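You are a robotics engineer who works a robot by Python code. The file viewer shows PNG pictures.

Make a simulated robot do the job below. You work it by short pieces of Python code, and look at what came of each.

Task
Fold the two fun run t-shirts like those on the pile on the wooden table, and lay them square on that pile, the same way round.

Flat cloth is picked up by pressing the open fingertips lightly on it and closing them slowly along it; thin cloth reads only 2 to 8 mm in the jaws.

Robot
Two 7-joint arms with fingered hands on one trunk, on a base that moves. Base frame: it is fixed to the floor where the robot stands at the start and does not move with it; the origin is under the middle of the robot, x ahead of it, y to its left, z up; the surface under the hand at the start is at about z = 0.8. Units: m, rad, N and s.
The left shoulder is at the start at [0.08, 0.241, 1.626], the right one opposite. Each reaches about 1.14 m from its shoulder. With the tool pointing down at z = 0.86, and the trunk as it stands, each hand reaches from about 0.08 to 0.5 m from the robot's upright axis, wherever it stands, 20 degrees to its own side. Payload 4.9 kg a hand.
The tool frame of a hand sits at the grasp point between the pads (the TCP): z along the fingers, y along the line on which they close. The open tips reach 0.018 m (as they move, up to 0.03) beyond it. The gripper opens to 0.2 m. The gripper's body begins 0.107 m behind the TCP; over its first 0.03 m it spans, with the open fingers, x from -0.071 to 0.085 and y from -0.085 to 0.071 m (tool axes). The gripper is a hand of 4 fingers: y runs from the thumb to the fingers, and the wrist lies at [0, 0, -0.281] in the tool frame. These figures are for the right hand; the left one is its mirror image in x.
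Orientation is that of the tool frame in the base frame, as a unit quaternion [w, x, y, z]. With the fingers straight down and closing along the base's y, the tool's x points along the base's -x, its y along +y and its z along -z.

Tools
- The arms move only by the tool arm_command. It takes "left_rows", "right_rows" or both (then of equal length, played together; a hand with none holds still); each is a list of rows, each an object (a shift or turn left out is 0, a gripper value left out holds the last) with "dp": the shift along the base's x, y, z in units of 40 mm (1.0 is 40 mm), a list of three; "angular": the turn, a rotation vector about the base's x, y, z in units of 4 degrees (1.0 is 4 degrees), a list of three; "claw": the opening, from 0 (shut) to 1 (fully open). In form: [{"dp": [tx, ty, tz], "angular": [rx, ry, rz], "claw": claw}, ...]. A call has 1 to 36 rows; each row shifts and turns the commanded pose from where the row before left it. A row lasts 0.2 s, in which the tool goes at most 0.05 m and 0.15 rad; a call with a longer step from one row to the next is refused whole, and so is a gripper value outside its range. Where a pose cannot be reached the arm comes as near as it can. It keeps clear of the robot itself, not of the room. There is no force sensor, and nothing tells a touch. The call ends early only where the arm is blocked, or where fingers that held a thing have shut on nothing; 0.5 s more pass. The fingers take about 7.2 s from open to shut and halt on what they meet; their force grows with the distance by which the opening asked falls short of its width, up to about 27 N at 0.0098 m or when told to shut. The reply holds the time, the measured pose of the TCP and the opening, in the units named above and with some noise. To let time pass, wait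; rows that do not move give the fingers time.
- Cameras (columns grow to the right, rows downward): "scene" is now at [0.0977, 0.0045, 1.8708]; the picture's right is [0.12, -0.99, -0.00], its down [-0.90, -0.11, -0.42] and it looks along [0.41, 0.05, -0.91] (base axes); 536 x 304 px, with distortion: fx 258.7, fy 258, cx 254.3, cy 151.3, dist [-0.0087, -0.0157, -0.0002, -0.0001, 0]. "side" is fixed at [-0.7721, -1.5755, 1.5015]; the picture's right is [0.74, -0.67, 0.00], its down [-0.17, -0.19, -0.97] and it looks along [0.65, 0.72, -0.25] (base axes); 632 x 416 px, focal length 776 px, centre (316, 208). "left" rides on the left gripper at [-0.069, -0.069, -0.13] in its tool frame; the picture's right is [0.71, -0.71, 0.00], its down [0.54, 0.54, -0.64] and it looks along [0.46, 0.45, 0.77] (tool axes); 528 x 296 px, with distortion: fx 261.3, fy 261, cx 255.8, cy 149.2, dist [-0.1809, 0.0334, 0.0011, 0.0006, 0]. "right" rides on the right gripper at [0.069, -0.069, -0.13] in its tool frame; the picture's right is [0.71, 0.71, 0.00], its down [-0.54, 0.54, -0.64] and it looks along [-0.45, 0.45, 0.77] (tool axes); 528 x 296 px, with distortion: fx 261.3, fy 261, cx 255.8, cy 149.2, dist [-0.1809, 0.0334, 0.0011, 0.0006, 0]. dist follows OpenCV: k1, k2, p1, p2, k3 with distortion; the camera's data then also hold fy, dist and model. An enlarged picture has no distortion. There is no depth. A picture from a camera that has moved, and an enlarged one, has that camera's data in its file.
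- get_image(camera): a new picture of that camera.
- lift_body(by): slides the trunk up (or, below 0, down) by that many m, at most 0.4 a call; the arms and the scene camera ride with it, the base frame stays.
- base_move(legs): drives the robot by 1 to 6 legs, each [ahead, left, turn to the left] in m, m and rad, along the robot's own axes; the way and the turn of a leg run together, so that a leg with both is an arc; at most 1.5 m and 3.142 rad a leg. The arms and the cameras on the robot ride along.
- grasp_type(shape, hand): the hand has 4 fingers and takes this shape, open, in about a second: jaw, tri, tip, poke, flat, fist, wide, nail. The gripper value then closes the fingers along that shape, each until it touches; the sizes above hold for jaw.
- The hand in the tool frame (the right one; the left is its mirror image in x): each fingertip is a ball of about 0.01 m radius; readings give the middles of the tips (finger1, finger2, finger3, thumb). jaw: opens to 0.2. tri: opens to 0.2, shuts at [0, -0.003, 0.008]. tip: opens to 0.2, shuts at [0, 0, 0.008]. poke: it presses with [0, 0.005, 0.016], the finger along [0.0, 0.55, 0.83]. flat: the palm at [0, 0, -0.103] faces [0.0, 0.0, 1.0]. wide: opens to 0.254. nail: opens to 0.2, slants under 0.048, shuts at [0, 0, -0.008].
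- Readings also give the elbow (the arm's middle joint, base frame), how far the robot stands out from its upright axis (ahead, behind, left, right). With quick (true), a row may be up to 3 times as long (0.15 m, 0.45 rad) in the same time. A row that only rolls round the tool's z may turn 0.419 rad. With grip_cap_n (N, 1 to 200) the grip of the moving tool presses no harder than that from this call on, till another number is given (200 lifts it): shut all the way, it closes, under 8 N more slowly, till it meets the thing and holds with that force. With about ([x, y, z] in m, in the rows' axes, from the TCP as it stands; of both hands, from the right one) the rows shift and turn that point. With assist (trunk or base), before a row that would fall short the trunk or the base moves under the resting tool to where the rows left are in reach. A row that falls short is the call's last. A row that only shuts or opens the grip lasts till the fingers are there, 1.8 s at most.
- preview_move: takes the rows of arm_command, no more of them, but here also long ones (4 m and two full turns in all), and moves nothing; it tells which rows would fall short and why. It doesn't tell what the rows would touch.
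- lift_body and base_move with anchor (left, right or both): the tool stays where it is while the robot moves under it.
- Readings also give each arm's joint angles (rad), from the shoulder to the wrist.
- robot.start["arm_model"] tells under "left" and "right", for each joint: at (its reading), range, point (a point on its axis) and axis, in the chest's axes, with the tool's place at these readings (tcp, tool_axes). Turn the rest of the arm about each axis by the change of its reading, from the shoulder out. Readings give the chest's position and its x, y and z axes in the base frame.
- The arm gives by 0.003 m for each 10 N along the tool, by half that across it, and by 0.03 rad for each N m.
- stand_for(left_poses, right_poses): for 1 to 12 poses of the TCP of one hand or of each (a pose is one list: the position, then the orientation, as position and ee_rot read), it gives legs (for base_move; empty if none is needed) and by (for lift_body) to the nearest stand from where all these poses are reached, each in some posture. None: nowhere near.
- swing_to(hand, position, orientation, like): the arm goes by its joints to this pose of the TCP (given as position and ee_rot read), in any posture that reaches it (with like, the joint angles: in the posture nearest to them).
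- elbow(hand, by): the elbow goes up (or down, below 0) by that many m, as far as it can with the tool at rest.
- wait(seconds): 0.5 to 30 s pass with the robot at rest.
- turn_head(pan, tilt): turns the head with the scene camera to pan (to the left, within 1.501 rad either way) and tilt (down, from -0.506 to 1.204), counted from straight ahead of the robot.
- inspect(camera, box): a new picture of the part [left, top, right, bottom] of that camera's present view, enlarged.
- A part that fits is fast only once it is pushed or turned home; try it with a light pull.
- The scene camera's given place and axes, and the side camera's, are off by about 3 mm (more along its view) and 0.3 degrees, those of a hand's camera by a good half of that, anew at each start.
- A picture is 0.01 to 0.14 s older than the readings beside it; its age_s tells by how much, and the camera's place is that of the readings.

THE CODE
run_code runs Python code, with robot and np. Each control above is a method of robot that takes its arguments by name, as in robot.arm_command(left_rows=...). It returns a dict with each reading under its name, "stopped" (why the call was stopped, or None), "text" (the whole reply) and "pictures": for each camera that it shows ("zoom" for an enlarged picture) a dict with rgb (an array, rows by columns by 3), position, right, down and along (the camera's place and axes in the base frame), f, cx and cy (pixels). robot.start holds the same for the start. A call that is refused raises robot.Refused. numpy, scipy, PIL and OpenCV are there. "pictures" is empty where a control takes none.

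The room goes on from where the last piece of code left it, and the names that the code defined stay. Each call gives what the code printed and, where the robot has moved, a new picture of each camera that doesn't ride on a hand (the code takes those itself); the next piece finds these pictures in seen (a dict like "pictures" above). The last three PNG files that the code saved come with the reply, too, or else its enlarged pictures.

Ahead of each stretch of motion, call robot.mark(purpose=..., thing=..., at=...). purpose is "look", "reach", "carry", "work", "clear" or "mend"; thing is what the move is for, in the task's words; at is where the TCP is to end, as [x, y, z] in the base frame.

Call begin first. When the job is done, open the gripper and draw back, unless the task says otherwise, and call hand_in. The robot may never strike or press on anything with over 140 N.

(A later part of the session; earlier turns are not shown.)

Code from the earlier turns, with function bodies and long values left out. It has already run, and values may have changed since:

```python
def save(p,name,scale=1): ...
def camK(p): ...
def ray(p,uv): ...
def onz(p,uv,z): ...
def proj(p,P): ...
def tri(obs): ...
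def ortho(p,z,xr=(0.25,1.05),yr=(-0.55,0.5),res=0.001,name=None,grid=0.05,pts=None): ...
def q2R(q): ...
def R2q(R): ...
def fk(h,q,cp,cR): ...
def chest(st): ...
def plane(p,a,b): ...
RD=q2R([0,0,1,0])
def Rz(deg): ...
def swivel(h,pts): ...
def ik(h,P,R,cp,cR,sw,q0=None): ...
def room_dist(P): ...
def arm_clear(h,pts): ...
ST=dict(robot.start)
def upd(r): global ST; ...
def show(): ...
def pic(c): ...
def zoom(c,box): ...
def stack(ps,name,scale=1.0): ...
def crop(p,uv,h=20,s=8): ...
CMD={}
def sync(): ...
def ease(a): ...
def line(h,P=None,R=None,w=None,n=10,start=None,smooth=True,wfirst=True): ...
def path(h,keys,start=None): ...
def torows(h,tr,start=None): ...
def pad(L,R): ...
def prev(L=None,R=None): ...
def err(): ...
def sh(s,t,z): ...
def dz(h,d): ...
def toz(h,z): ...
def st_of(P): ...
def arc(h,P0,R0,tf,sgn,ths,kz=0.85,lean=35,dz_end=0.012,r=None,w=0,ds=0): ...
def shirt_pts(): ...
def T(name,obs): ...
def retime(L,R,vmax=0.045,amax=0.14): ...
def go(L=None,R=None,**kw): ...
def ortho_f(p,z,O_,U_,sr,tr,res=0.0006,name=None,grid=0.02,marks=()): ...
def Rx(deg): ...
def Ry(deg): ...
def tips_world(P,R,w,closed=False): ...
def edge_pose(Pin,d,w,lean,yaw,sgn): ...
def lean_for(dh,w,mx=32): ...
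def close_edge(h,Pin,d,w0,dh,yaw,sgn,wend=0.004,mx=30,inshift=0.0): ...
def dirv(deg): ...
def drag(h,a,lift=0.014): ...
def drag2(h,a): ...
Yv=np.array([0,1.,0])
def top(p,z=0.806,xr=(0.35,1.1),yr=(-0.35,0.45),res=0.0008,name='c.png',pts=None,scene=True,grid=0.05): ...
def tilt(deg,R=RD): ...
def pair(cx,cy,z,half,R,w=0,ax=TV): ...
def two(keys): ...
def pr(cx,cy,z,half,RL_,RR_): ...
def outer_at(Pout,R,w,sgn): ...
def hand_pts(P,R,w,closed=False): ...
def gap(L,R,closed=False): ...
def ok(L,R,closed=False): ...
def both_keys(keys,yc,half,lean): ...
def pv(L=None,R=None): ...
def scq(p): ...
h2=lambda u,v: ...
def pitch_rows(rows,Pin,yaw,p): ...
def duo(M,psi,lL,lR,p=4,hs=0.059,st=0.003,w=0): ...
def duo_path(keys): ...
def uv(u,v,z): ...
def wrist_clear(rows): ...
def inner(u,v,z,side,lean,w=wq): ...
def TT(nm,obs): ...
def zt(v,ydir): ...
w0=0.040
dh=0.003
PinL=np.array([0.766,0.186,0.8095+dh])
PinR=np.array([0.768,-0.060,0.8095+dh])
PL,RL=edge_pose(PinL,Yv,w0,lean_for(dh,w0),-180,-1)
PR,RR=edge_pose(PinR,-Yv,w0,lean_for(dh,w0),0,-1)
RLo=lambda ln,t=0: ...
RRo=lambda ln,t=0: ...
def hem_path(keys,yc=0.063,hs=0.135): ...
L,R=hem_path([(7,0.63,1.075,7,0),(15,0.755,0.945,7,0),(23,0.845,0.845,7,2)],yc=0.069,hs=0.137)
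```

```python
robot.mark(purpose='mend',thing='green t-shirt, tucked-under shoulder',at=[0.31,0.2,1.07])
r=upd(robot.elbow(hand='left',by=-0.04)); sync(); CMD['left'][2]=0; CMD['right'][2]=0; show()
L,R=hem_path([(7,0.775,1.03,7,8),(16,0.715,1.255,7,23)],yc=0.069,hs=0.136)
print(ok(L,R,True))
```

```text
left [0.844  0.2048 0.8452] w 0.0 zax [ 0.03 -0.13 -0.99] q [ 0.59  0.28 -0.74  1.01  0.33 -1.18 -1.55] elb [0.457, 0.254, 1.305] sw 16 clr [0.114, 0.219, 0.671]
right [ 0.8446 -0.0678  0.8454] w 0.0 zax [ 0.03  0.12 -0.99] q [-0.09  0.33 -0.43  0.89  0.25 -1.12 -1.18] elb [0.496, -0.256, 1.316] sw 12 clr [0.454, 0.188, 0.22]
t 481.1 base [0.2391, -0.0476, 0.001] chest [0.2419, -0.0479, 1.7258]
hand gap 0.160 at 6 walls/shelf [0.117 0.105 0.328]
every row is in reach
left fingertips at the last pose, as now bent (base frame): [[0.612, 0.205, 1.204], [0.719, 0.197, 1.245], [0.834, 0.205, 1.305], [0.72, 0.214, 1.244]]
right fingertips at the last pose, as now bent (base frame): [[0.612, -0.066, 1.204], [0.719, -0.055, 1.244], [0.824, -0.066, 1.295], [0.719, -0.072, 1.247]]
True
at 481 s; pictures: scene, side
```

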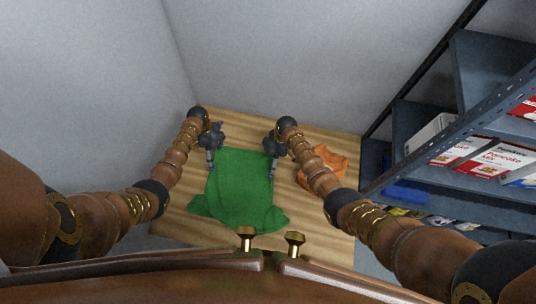

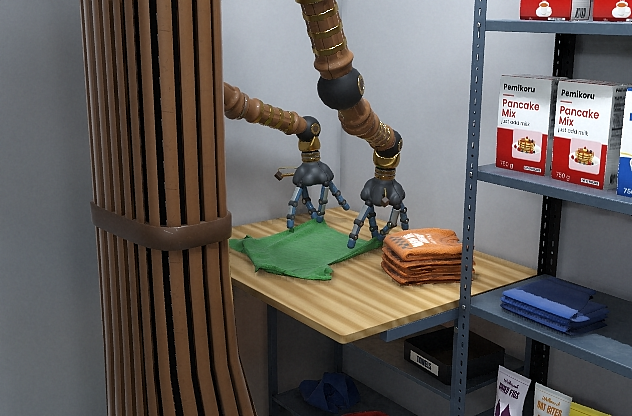

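```python
go(L,R); show()
save(zoom('side',[230,80,440,295]),'a.png',2)
r=upd(robot.base_move(legs=[[-0.18,0.06,0.0]])); print(r['stopped']); sync(); CMD['left'][2]=0; CMD['right'][2]=0; show()
save(zoom('side',[170,80,400,300]),'b.png',2)
save(zoom('scene',[130,60,370,230]),'c.png',2.2)
```

```text
left [0.7151 0.2051 1.2555] w 0.0 zax [ 0.39 -0.12 -0.91] q [ 0.84 -0.26 -0.6   2.48  0.09 -1.91 -1.84] elb [0.279, 0.117, 1.284] sw -10 clr [0.134, 0.448, 0.643]
right [ 0.7153 -0.0671  1.2553] w 0.0 zax [ 0.39  0.12 -0.91] q [-0.08 -0.1  -0.47  2.37 -0.14 -1.86 -1.12] elb [0.308, -0.272, 1.277] sw -3 clr [0.473, 0.417, 0.31]
t 485.1 base [0.2391, -0.0476, 0.001] chest [0.239, -0.0484, 1.7253]
None
left [0.5329 0.2649 1.256 ] w 0.0 zax [ 0.39 -0.12 -0.91] q [ 0.84 -0.26 -0.6   2.48  0.09 -1.91 -1.84] elb [0.098, 0.177, 1.284] sw -10 clr [0.091, 0.635, 0.767]
right [ 0.5325 -0.0072  1.2558] w 0.0 zax [ 0.39  0.12 -0.91] q [-0.08 -0.1  -0.47  2.37 -0.14 -1.86 -1.12] elb [0.127, -0.212, 1.277] sw -3 clr [0.429, 0.605, 0.457]
t 488.3 base [0.0564, 0.0126, -0.002] chest [0.0558, 0.0123, 1.7253]
at 490 s; pictures: scene, side, a.png, b.png, c.png
```

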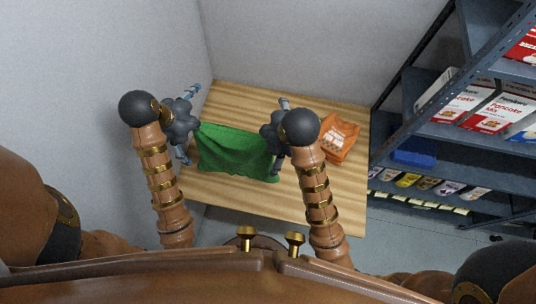

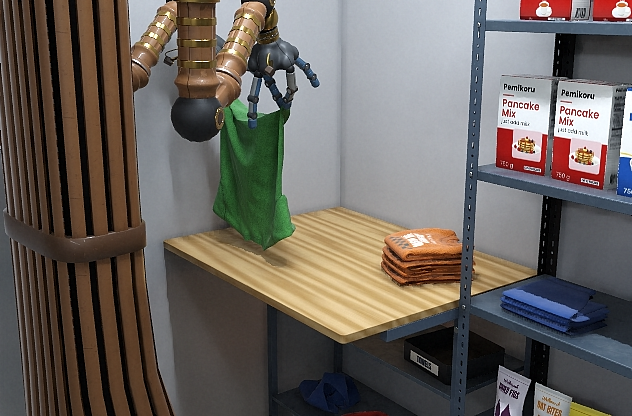

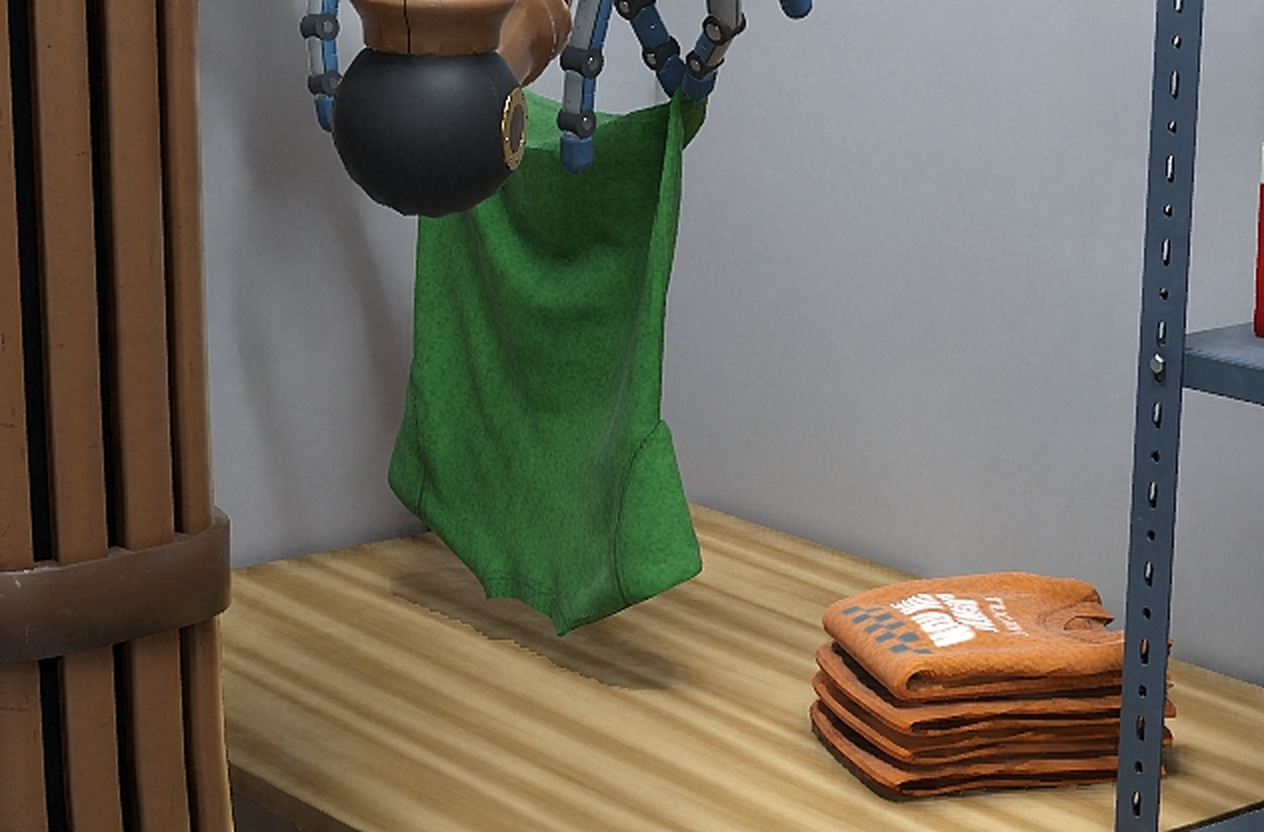

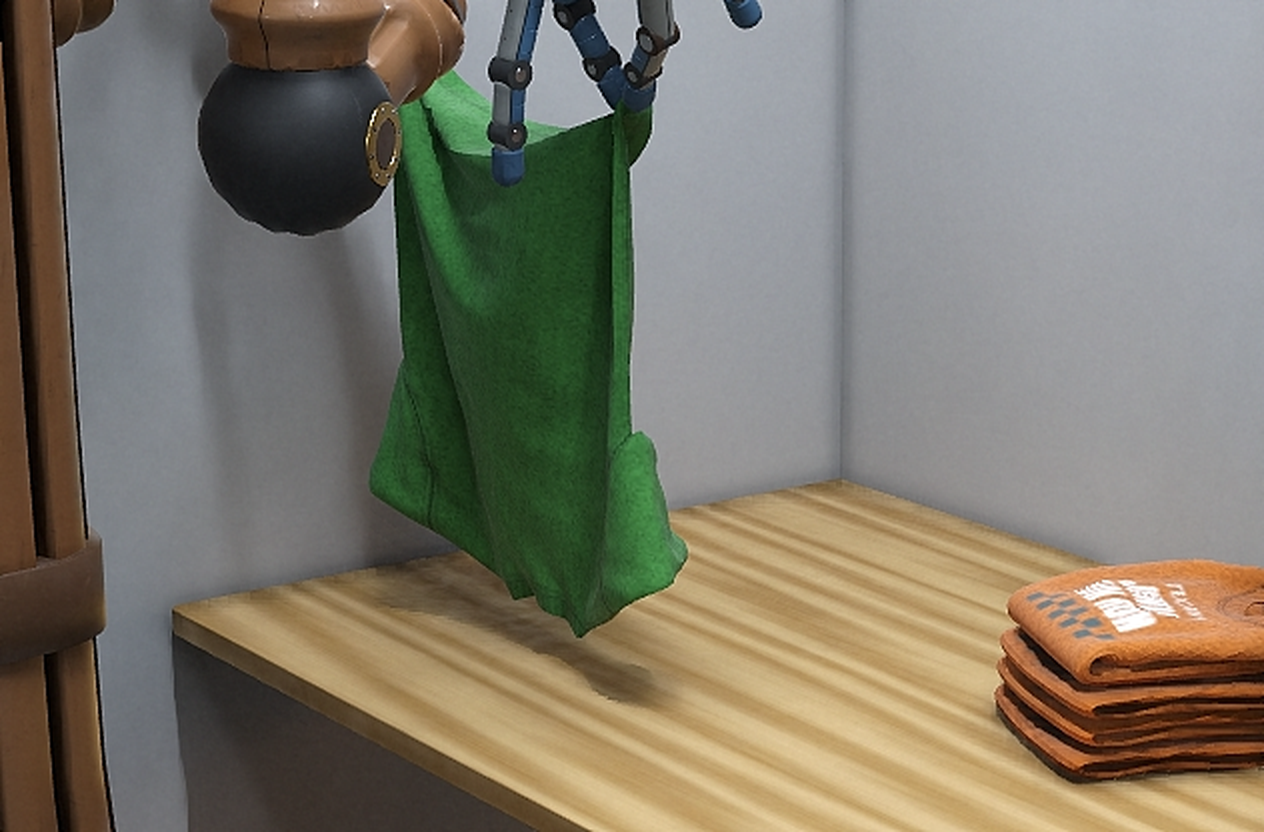

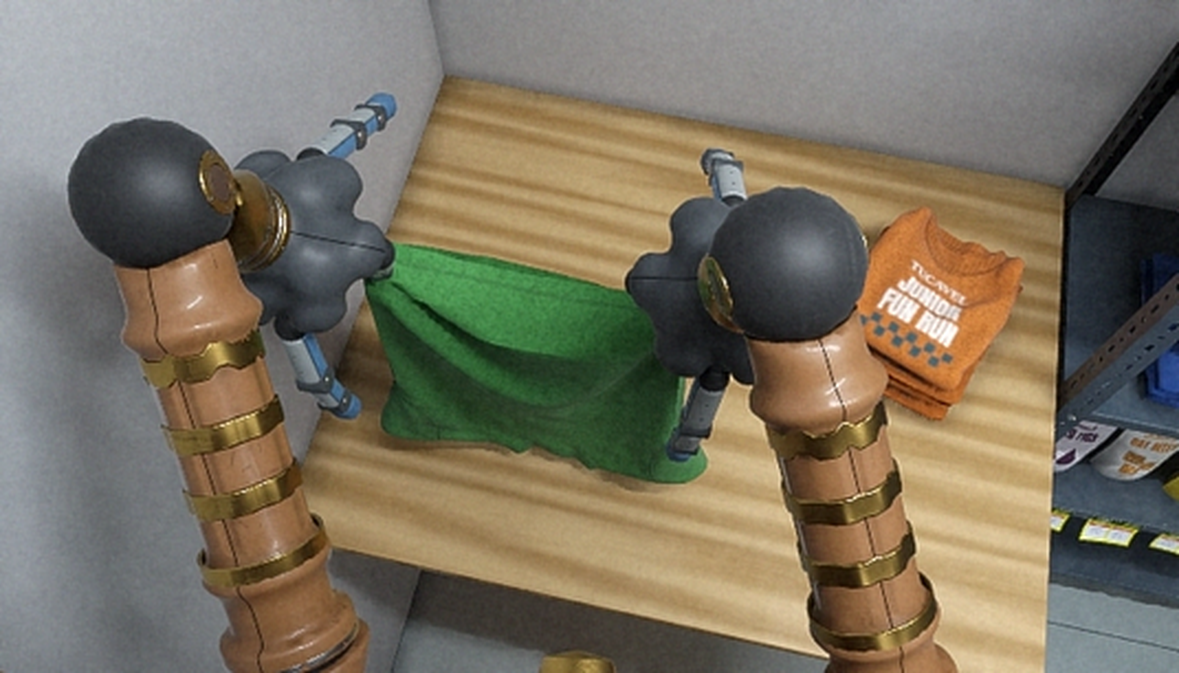

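```python
stack([zoom('left',[0,0,400,230]),zoom('right',[128,0,528,230])],'a.png',1.6)
save(zoom('side',[205,165,305,260]),'b.png',2)
save(zoom('scene',[190,135,290,190]),'c.png',2.2)
```

```text
at 493 s; pictures: a.png, b.png, c.png
```

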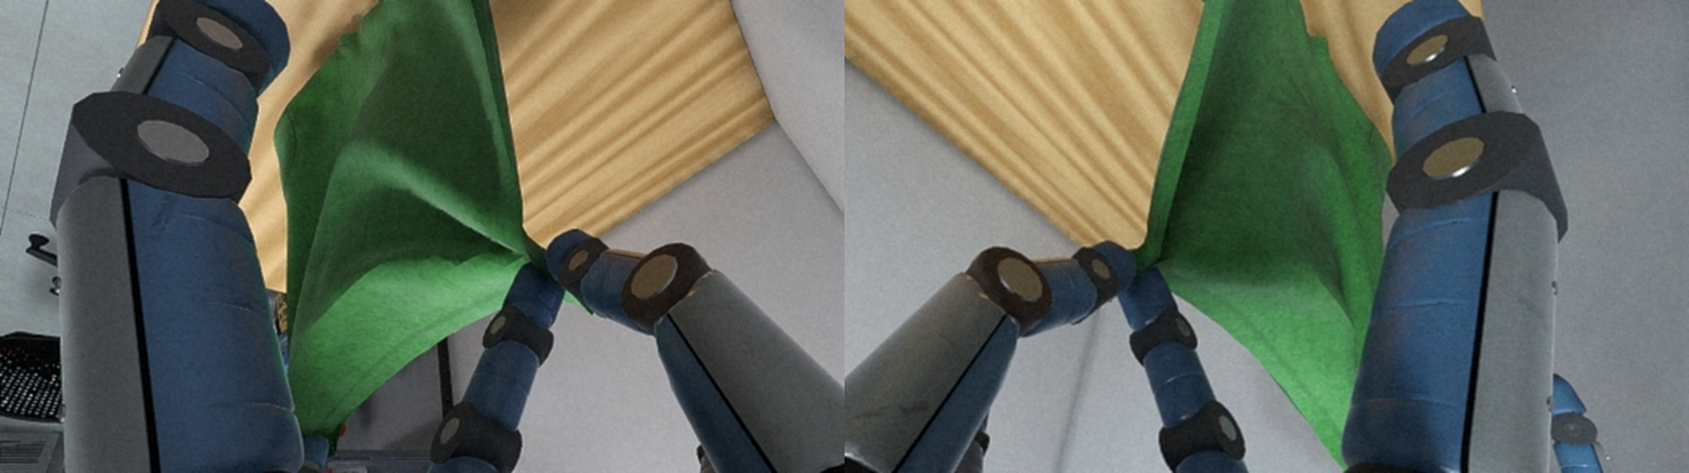

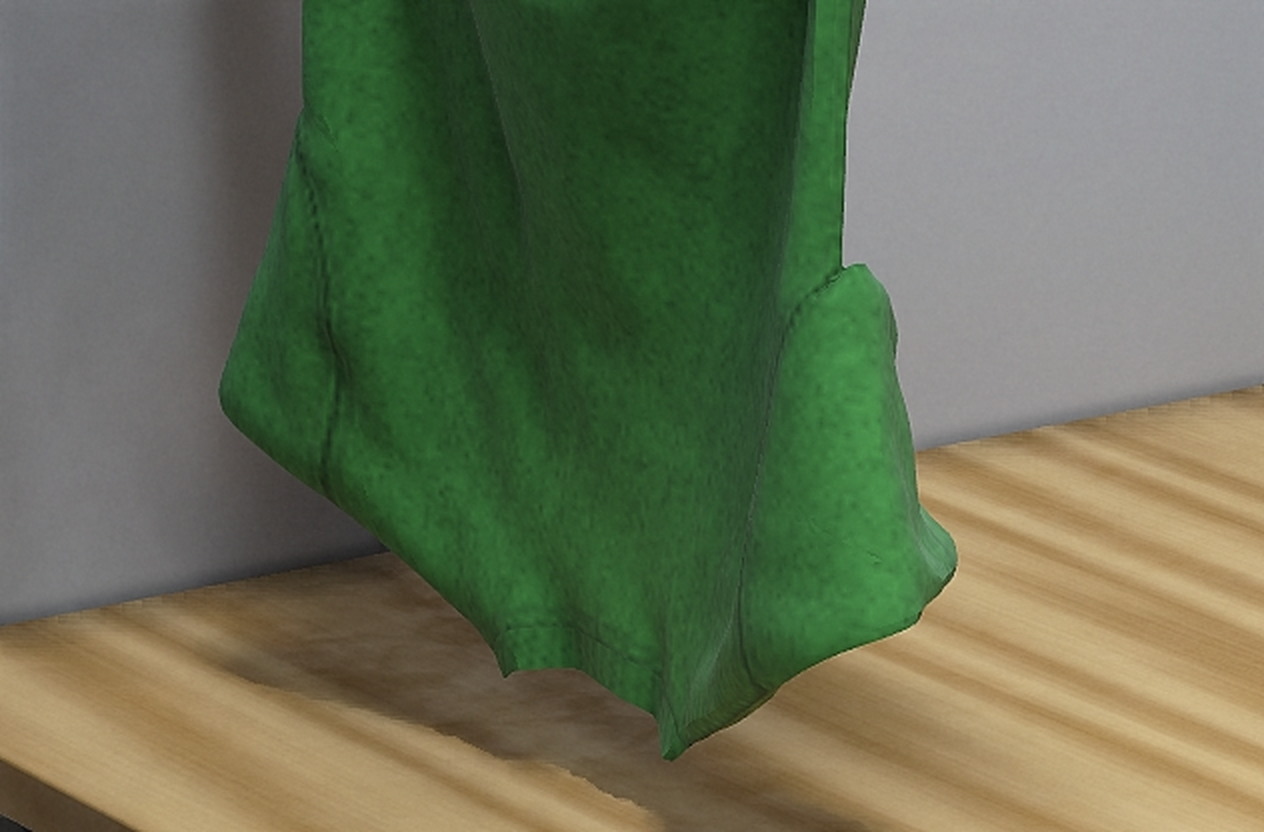

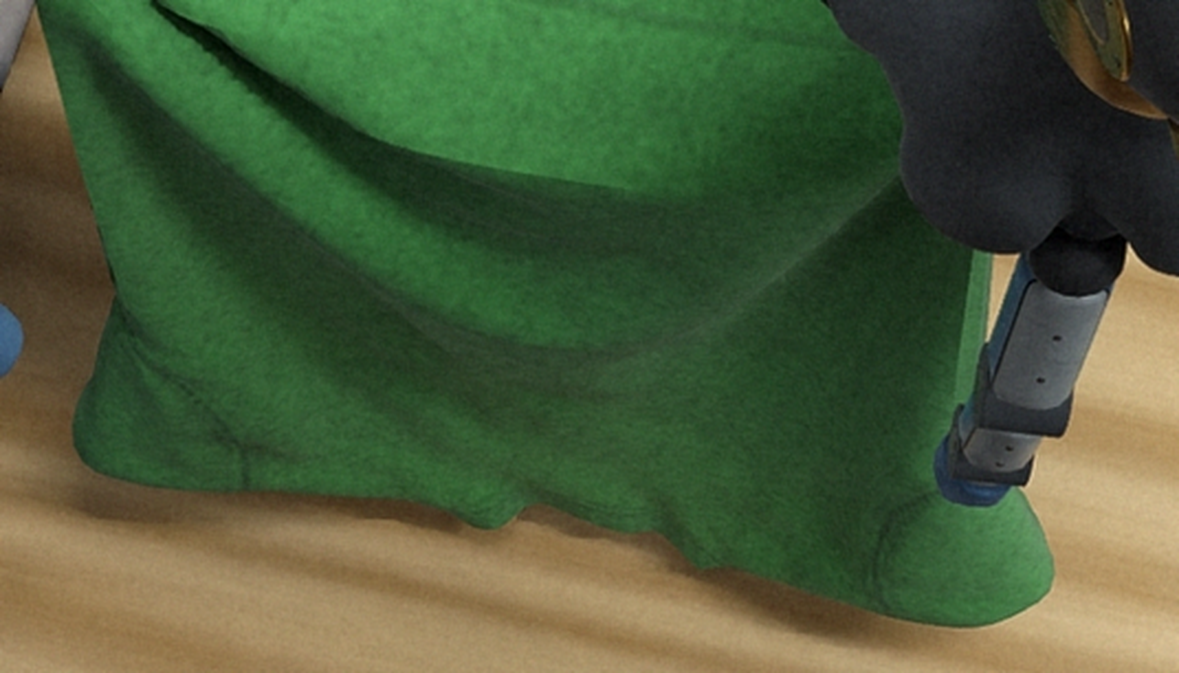

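```python
L,R=hem_path([(7,0.40,1.19,7,8),(13,0.315,1.08,7,0),(20,0.315,0.975,7,0)],yc=0.075,hs=0.136)
if ok(L,R,True):
    go(L,R); show()
    save(zoom('side',[130,170,330,390]),'b.png',2)
    stack([zoom('left',[0,0,528,296]),zoom('right',[0,0,528,296])],'a.png',1.6)
    save(zoom('scene',[150,150,330,260]),'c.png',2.2)
```

```text
hand gap 0.160 at 12 walls/shelf [0.091 0.43  0.424]
every row is in reach
left fingertips at the last pose, as now bent (base frame): [[0.201, 0.211, 0.968], [0.316, 0.203, 0.963], [0.445, 0.211, 0.974], [0.316, 0.22, 0.962]]
right fingertips at the last pose, as now bent (base frame): [[0.201, -0.06, 0.967], [0.315, -0.049, 0.962], [0.432, -0.06, 0.968], [0.316, -0.066, 0.965]]
STOPPED: stopped in row 1 (left hand): the arm was blocked; the commanded pose is now the measured one
time_s: 498.5
left_position: [0.537, 0.2617, 1.2564]
left_ee_rot: [0.058, 0.977, -0.013, 0.202]
left_grip_width: 0.0
left_shape: tip
left_fingertips: [[-0.1149, 0.0, 0.0058], [0.0011, 0.0079, 0.0118], [0.1289, -0.0005, 0.0002], [-0.0004, -0.0081, 0.0105]]
left_joint angles: [-1.03, -0.414, 0.96, 2.473, 0.389, -1.759, -1.251]
left_elbow: [0.081, 0.405, 1.306]
right_position: [0.5354, -0.0074, 1.2547]
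right_ee_rot: [0.197, -0.01, 0.978, 0.061]
right_grip_width: 0.0
right_shape: tip
right_fingertips: [[0.115, 0.0004, 0.0065], [0.0014, 0.0103, 0.0129], [-0.1164, 0.0, 0.0062], [-0.0005, -0.0052, 0.0078]]
right_joint angles: [-0.08, -0.096, -0.468, 2.361, -0.143, -1.864, -1.121]
right_elbow: [0.128, -0.211, 1.277]
left joints allow a turn about the tool's z of: [2.443, -4.538]
right joints allow a turn about the tool's z of: [4.189, -1.92]
trunk travel left (down, up): [-0.743, 0.097]
robot x, y, heading: [0.0567, 0.0129, -0.001]
stands out: [0.62, 0.3, 0.47, 0.33]
chest position: [0.0583, 0.0107, 1.7252]
chest axes: [[1.0, 0.0045, -0.0017], [-0.0045, 1.0, 0.0005], [0.0017, -0.0005, 1.0]]
head pan, tilt: [0.122, 1.136]
stopped in row 1 (left hand): the arm was blocked; the commanded pose is now the measured one
left [0.537  0.2617 1.2564] w 0.0 zax [ 0.39 -0.12 -0.91] q [-1.03 -0.41  0.96  2.47  0.39 -1.76 -1.25] elb [0.081, 0.405, 1.306] sw 24 clr [-0.001, 0.632, 0.765]
right [ 0.5354 -0.0074  1.2547] w 0.0 zax [ 0.38  0.12 -0.91] q [-0.08 -0.1  -0.47  2.36 -0.14 -1.86 -1.12] elb [0.128, -0.211, 1.277] sw -3 clr [0.429, 0.601, 0.455]
t 498.5 base [0.0567, 0.0129, -0.001] chest [0.0583, 0.0107, 1.7252]
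at 501 s; pictures: scene, side, b.png, a.png, c.png
```

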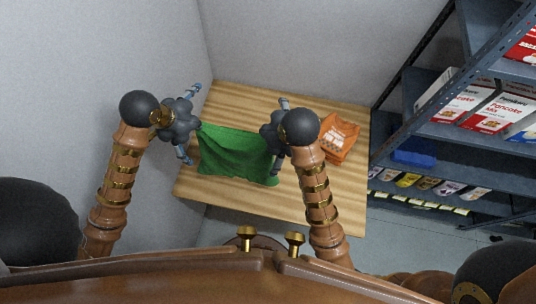

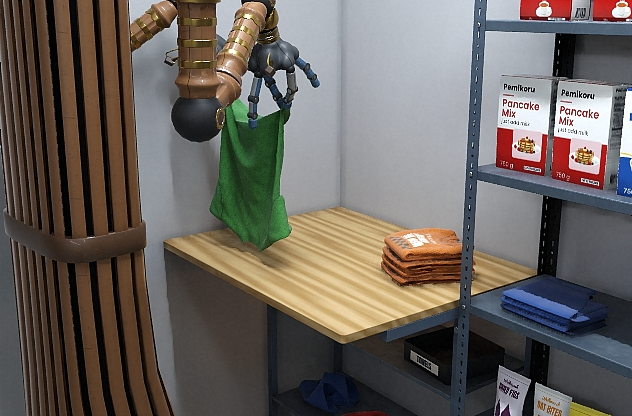

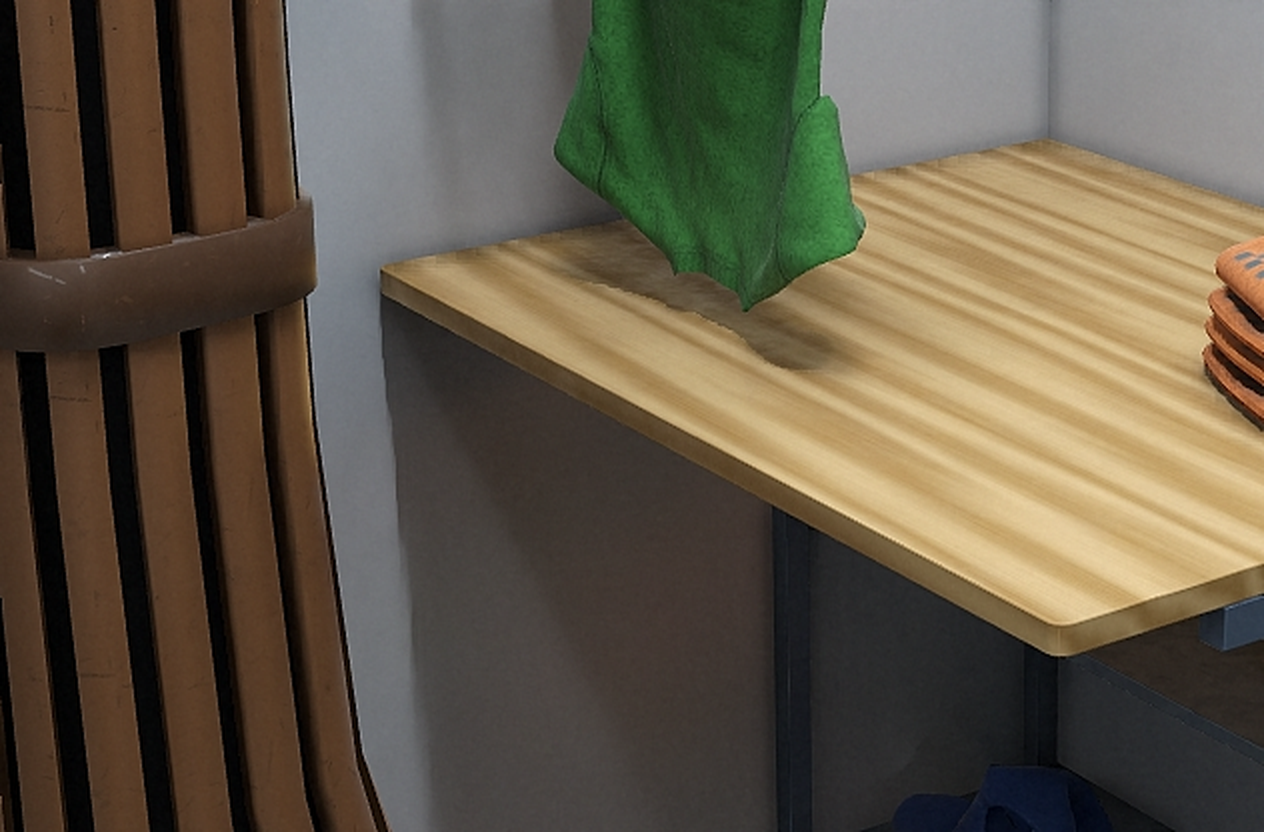

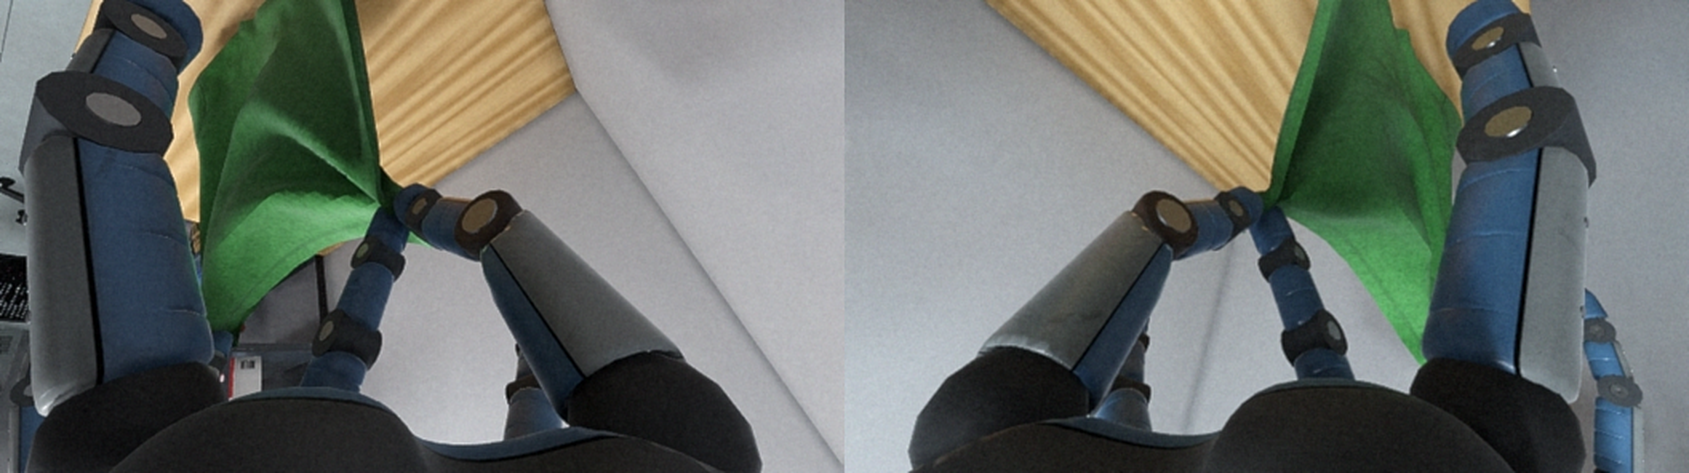

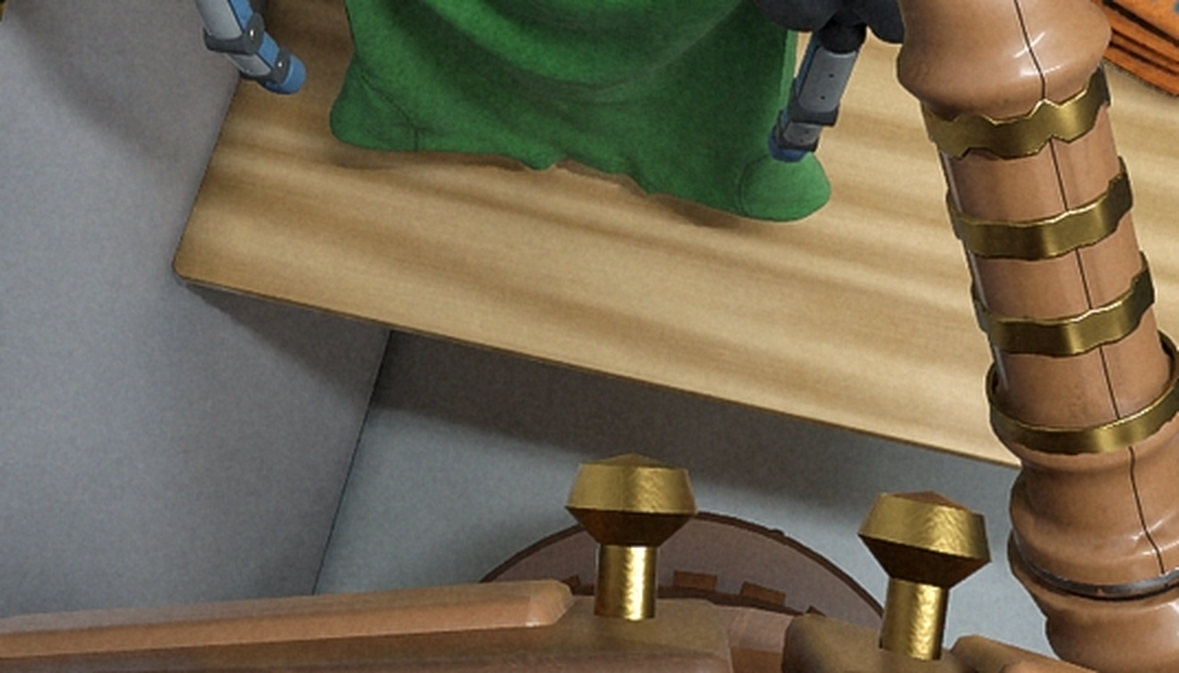

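```python
robot.mark(purpose='mend',thing='left elbow away from the wall',at=[0.537,0.262,1.256])
r=upd(robot.elbow(hand='left',by=-0.04)); print(r['text'][:300]); sync(); CMD['left'][2]=0; CMD['right'][2]=0; show()
save(pic('side'),'b.png',2)
stack([zoom('left',[0,0,528,296]),zoom('right',[0,0,528,296])],'a.png',1.6)
```

```text
time_s: 503.1
left_position: [0.5361, 0.2619, 1.2566]
left_ee_rot: [0.058, 0.977, -0.014, 0.202]
left_grip_width: 0.0
left_shape: tip
left_fingertips: [[-0.1149, 0.0, 0.0058], [0.0005, 0.0114, 0.0141], [0.1289, -0.0005, 0.0002], [0.0004, -0.0024, 0.0077]]
left_joint angles: [-1.028, -0.415, 0.96, 2.
left [0.5361 0.2619 1.2566] w 0.0 zax [ 0.39 -0.12 -0.91] q [-1.03 -0.42  0.96  2.47  0.39 -1.76 -1.25] elb [0.081, 0.405, 1.307] sw 24 clr [-0.0, 0.633, 0.766]
right [ 0.5344 -0.0078  1.2552] w 0.0 zax [ 0.39  0.12 -0.91] q [-0.08 -0.1  -0.47  2.36 -0.14 -1.86 -1.12] elb [0.128, -0.211, 1.277] sw -3 clr [0.43, 0.602, 0.455]
t 503.1 base [0.0565, 0.0126, -0.002] chest [0.0574, 0.0104, 1.7253]
at 503 s; pictures: scene, side, b.png, a.png
```

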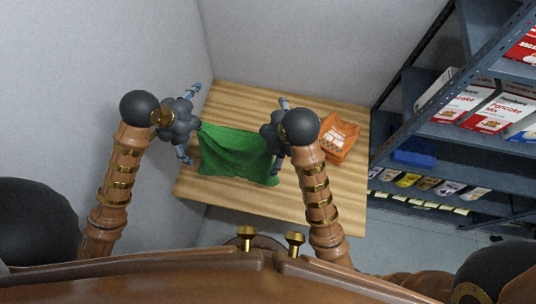

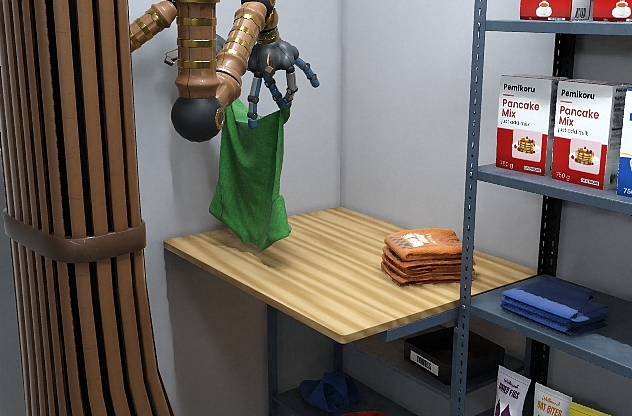

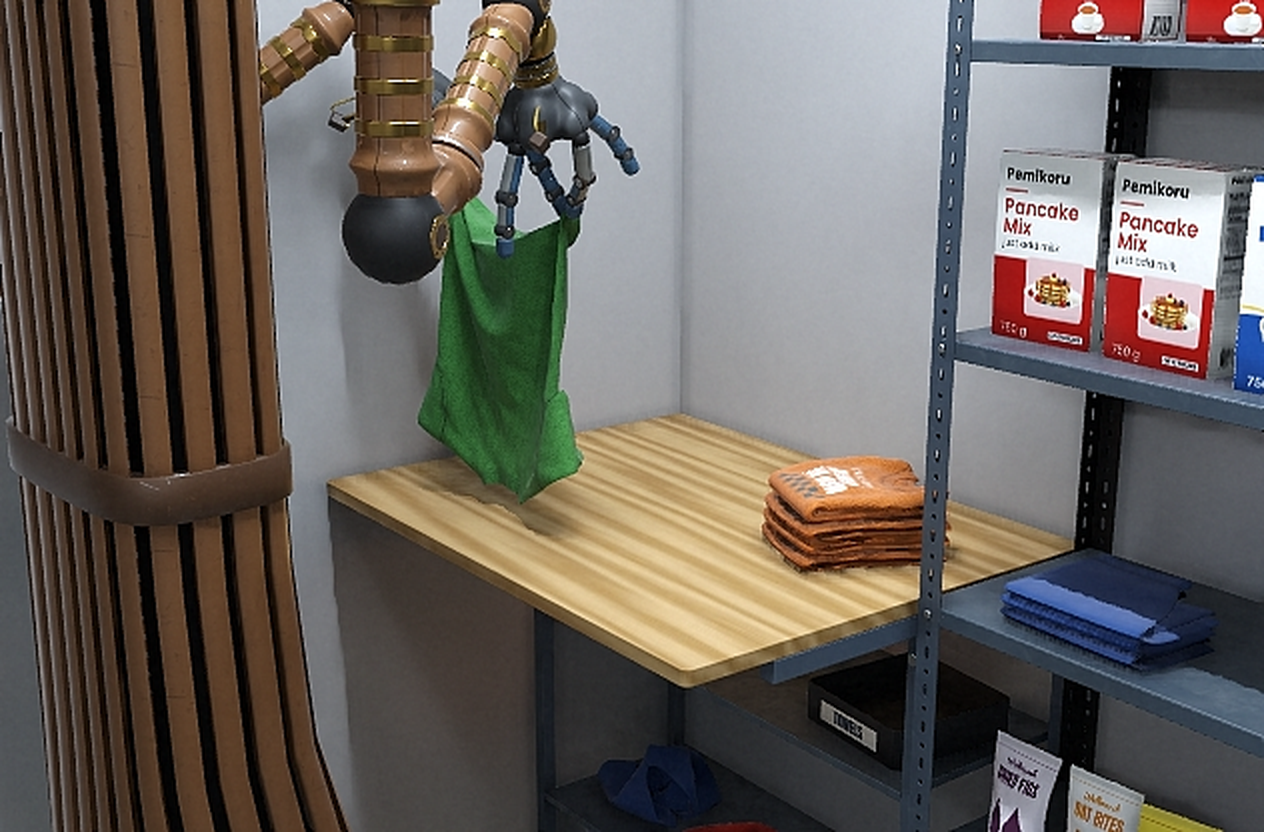

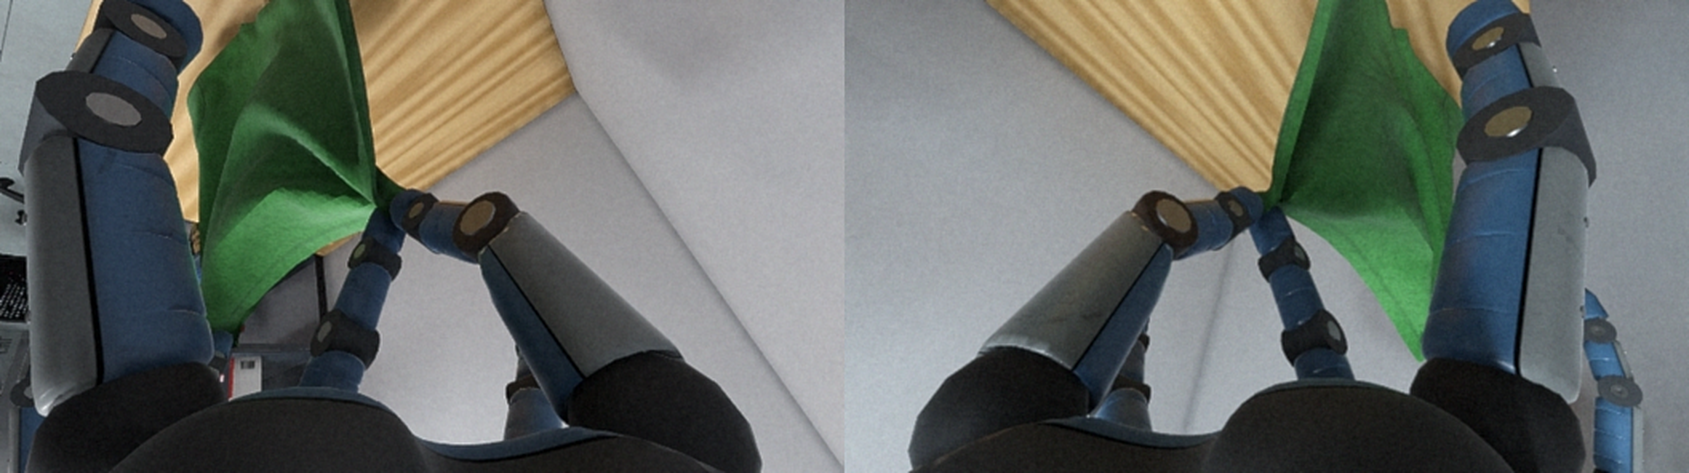

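```python
print(r['text'][-500:])
print(r['text'].split('\n')[0], r['stopped'])
stack([zoom('left',[170,70,350,190]),zoom('right',[170,70,350,190])],'a.png',1.6)
```

```text
[[0.115, 0.0004, 0.0065], [0.0014, 0.0103, 0.0129], [-0.1164, 0.0, 0.0062], [-0.0005, -0.0052, 0.0078]]
right_joint angles: [-0.079, -0.098, -0.468, 2.363, -0.143, -1.862, -1.121]
right_elbow: [0.128, -0.211, 1.277]
trunk travel left (down, up): [-0.743, 0.097]
robot x, y, heading: [0.0565, 0.0126, -0.002]
stands out: [0.62, 0.3, 0.47, 0.33]
chest position: [0.0574, 0.0104, 1.7253]
chest axes: [[1.0, 0.0043, -0.0013], [-0.0043, 1.0, 0.0004], [0.0013, -0.0004, 1.0]]
head pan, tilt: [0.122, 1.136]
time_s: 503.1 None
at 503 s; pictures: a.png
```

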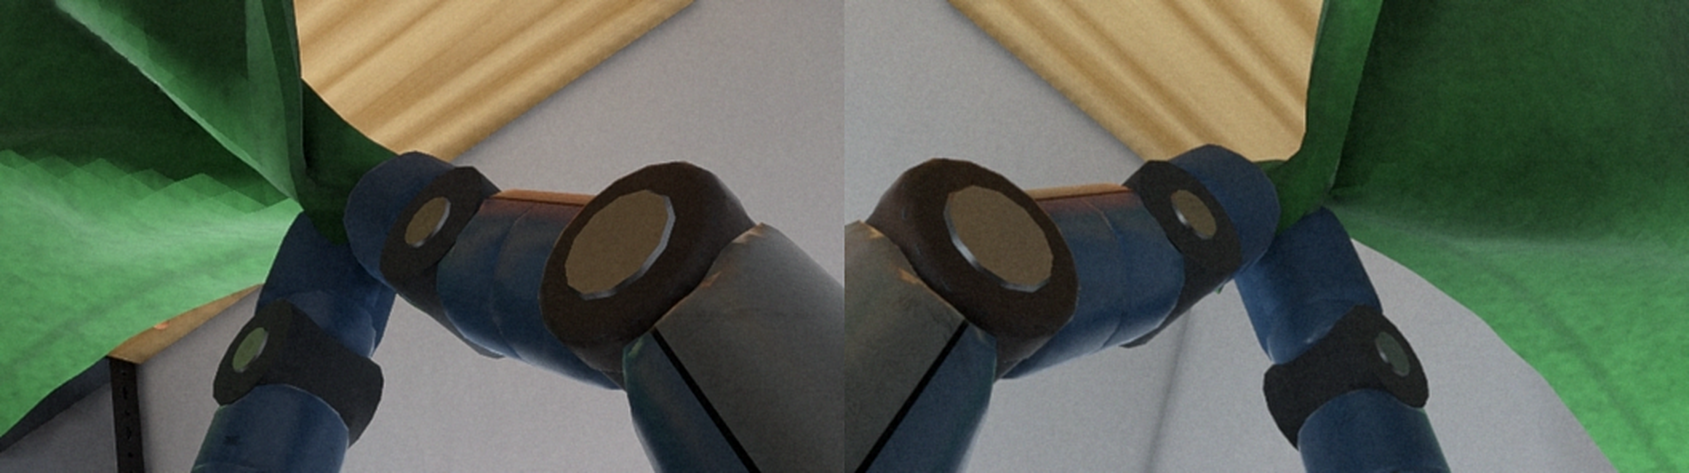

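```python
robot.mark(purpose='mend',thing='green t-shirt, lay flat again',at=[0.57,0.16,0.93])
r=upd(robot.base_move(legs=[[-0.085,-0.056,0.0]])); print(r['stopped']); sync(); CMD['left'][2]=0; CMD['right'][2]=0; show()
print(ST['left_fingertips'],ST['right_fingertips'])
yc=(CMD['left'][0][1]+CMD['right'][0][1])/2; print(yc)
L,R=hem_path([(5,0.475,1.19,7,18),(11,0.535,1.075,7,10)],yc=yc,hs=0.134)
if not r['stopped'] and ok(L,R,True):
    go(L,R); show(); print(ST['left_fingertips'],ST['right_fingertips'])
    save(zoom('side',[150,130,380,310]),'b.png',2)
    save(zoom('scene',[170,110,330,210]),'c.png',2.2)
```

```text
None
left [0.449  0.2057 1.2582] w 0.0 zax [ 0.4  -0.12 -0.91] q [-1.03 -0.42  0.96  2.48  0.38 -1.76 -1.25] elb [-0.003, 0.349, 1.307] sw 24 clr [0.063, 0.715, 0.745]
right [ 0.4472 -0.0642  1.2561] w 0.0 zax [ 0.39  0.13 -0.91] q [-0.08 -0.1  -0.47  2.36 -0.14 -1.86 -1.12] elb [0.043, -0.268, 1.277] sw -3 clr [0.494, 0.685, 0.461]
t 504.9 base [-0.0304, -0.0447, 0.004] chest [-0.0304, -0.0462, 1.7254]
[[-0.1149, 0.0, 0.0058], [0.0005, 0.0114, 0.0141], [0.1289, -0.0005, 0.0002], [0.0004, -0.0024, 0.0077]] [[0.115, 0.0004, 0.0065], [0.0014, 0.0103, 0.0129], [-0.1164, 0.0, 0.0062], [-0.0005, -0.0052, 0.0078]]
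0.07075000000000001
hand gap 0.156 at 4 walls/shelf [0.146 0.412 0.366]
every row is in reach
left fingertips at the last pose, as now bent (base frame): [[0.425, 0.206, 1.048], [0.539, 0.193, 1.061], [0.664, 0.206, 1.095], [0.539, 0.208, 1.066]]
right fingertips at the last pose, as now bent (base frame): [[0.425, -0.061, 1.047], [0.538, -0.05, 1.062], [0.653, -0.061, 1.088], [0.539, -0.067, 1.065]]
left [0.5374 0.2053 1.0735] w 0.0 zax [ 0.17 -0.13 -0.98] q [-1.19 -0.09  1.21  1.87  0.21 -1.67 -1.56] elb [0.077, 0.234, 1.279] sw 6 clr [0.143, 0.563, 0.693]
right [ 0.5369 -0.0623  1.074 ] w 0.0 zax [ 0.17  0.12 -0.98] q [-0.02  0.05 -0.4   1.79  0.06 -1.63 -1.14] elb [0.113, -0.268, 1.281] sw 2 clr [0.48, 0.534, 0.376]
t 508.5 base [-0.0269, -0.0487, 0.01] chest [-0.0234, -0.0441, 1.7253]
[[-0.1149, 0.0, 0.0058], [0.0005, 0.0114, 0.0141], [0.1289, -0.0005, 0.0002], [0.0004, -0.0024, 0.0077]] [[0.115, 0.0004, 0.0065], [0.0014, 0.0103, 0.0129], [-0.1164, 0.0, 0.0062], [-0.0005, -0.0052, 0.0078]]
at 509 s; pictures: scene, side, b.png, c.png
```

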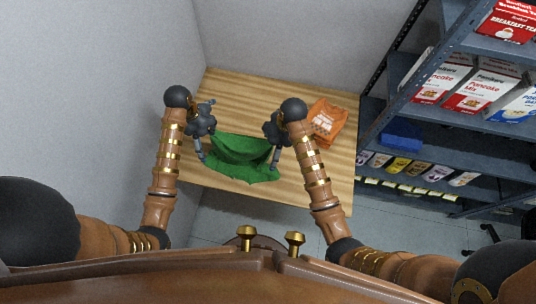

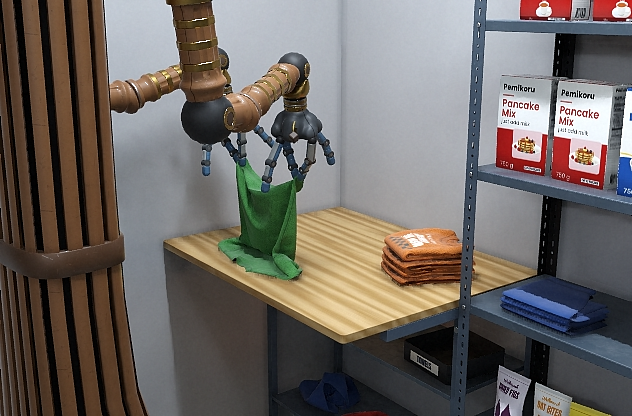

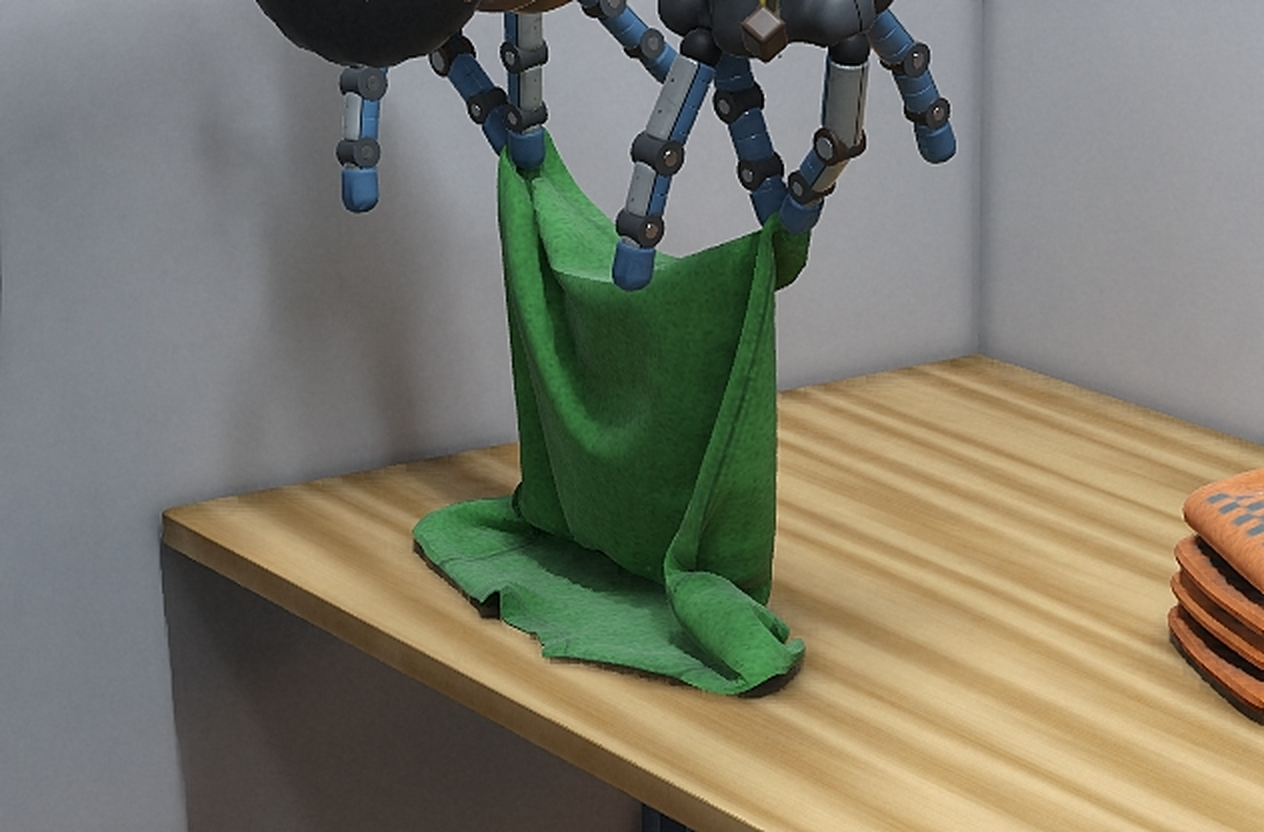

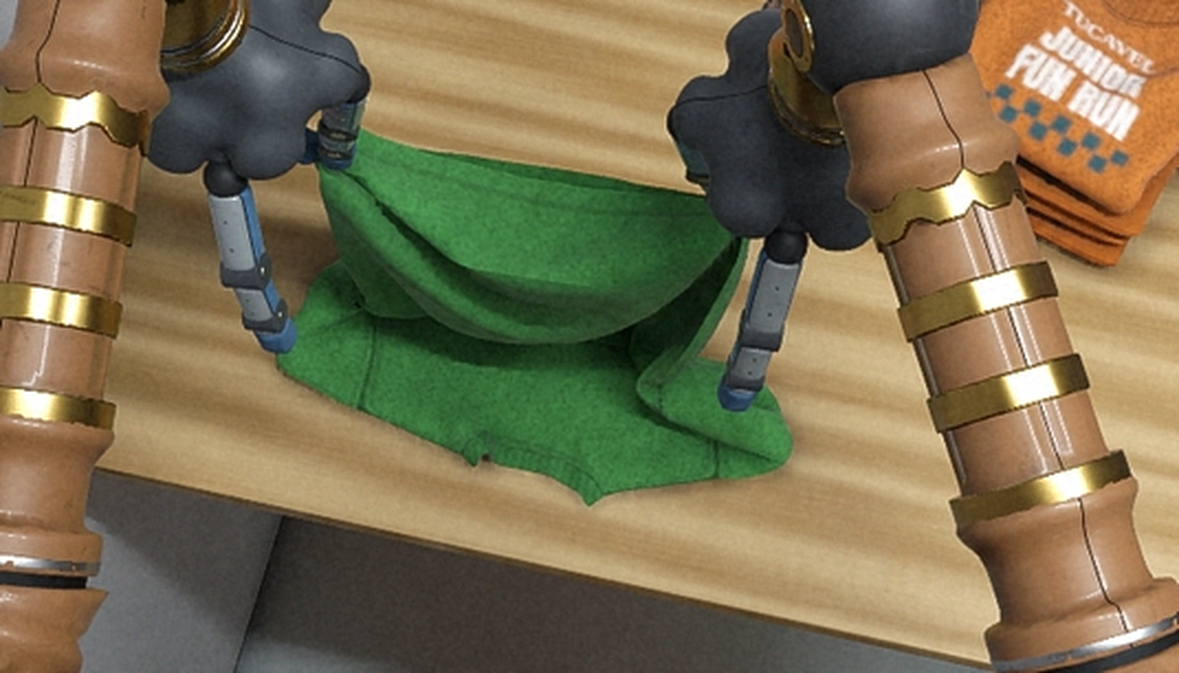

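```python
L,R=hem_path([(9,0.575,0.935,7,2)],yc=0.038,hs=0.134)
if ok(L,R,True):
    go(L,R); show()
    r=upd(robot.base_move(legs=[[0.268,0.038,-0.008]])); print(r['stopped']); sync(); CMD['left'][2]=0; CMD['right'][2]=0; show()
    print(ST['left_fingertips'],ST['right_fingertips'])
    save(zoom('side',[215,170,410,295]),'b.png',2)
    top(zoom('scene',[150,85,340,255]),0.806,xr=(0.38,0.95),yr=(-0.22,0.36),res=0.0006,name='c.png',grid=0.02)
```

```text
hand gap 0.156 at 4 walls/shelf [0.147 0.368 0.316]
every row is in reach
left fingertips at the last pose, as now bent (base frame): [[0.463, 0.173, 0.923], [0.578, 0.16, 0.921], [0.706, 0.173, 0.937], [0.578, 0.176, 0.926]]
right fingertips at the last pose, as now bent (base frame): [[0.463, -0.094, 0.923], [0.577, -0.083, 0.922], [0.693, -0.094, 0.932], [0.578, -0.1, 0.925]]
left [0.5776 0.1726 0.9329] w 0.0 zax [ 0.04 -0.12 -0.99] q [-0.9   0.29  1.21  1.34 -0.14 -1.45 -1.86] elb [0.17, 0.11, 1.302] sw -22 clr [0.17, 0.482, 0.641]
right [ 0.5779 -0.0944  0.9341] w 0.0 zax [ 0.04  0.12 -0.99] q [-0.01  0.21 -0.36  1.28  0.17 -1.4  -1.23] elb [0.182, -0.2689, 1.296] sw 6 clr [0.503, 0.452, 0.317]
t 511.8 base [-0.0269, -0.0487, 0.01] chest [-0.022, -0.045, 1.7258]
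None
left [0.8445 0.2068 0.9347] w 0.0 zax [ 0.03 -0.12 -0.99] q [-0.9   0.29  1.21  1.34 -0.14 -1.46 -1.86] elb [0.439, 0.146, 1.302] sw -23 clr [0.112, 0.218, 0.603]
right [ 0.8428 -0.0608  0.9349] w 0.0 zax [ 0.03  0.12 -0.99] q [-0.01  0.21 -0.36  1.28  0.17 -1.4  -1.23] elb [0.448, -0.232, 1.296] sw 6 clr [0.446, 0.191, 0.253]
t 514.5 base [0.2382, -0.003, -0.003] chest [0.2431, -0.007, 1.7259]
[[-0.1149, 0.0, 0.0058], [0.0005, 0.0114, 0.0141], [0.1289, -0.0005, 0.0002], [0.0004, -0.0042, 0.0071]] [[0.115, 0.0004, 0.0065], [0.0014, 0.0103, 0.0129], [-0.1164, 0.0, 0.0062], [-0.0005, -0.0052, 0.0078]]
at 516 s; pictures: scene, side, b.png, c.png
```

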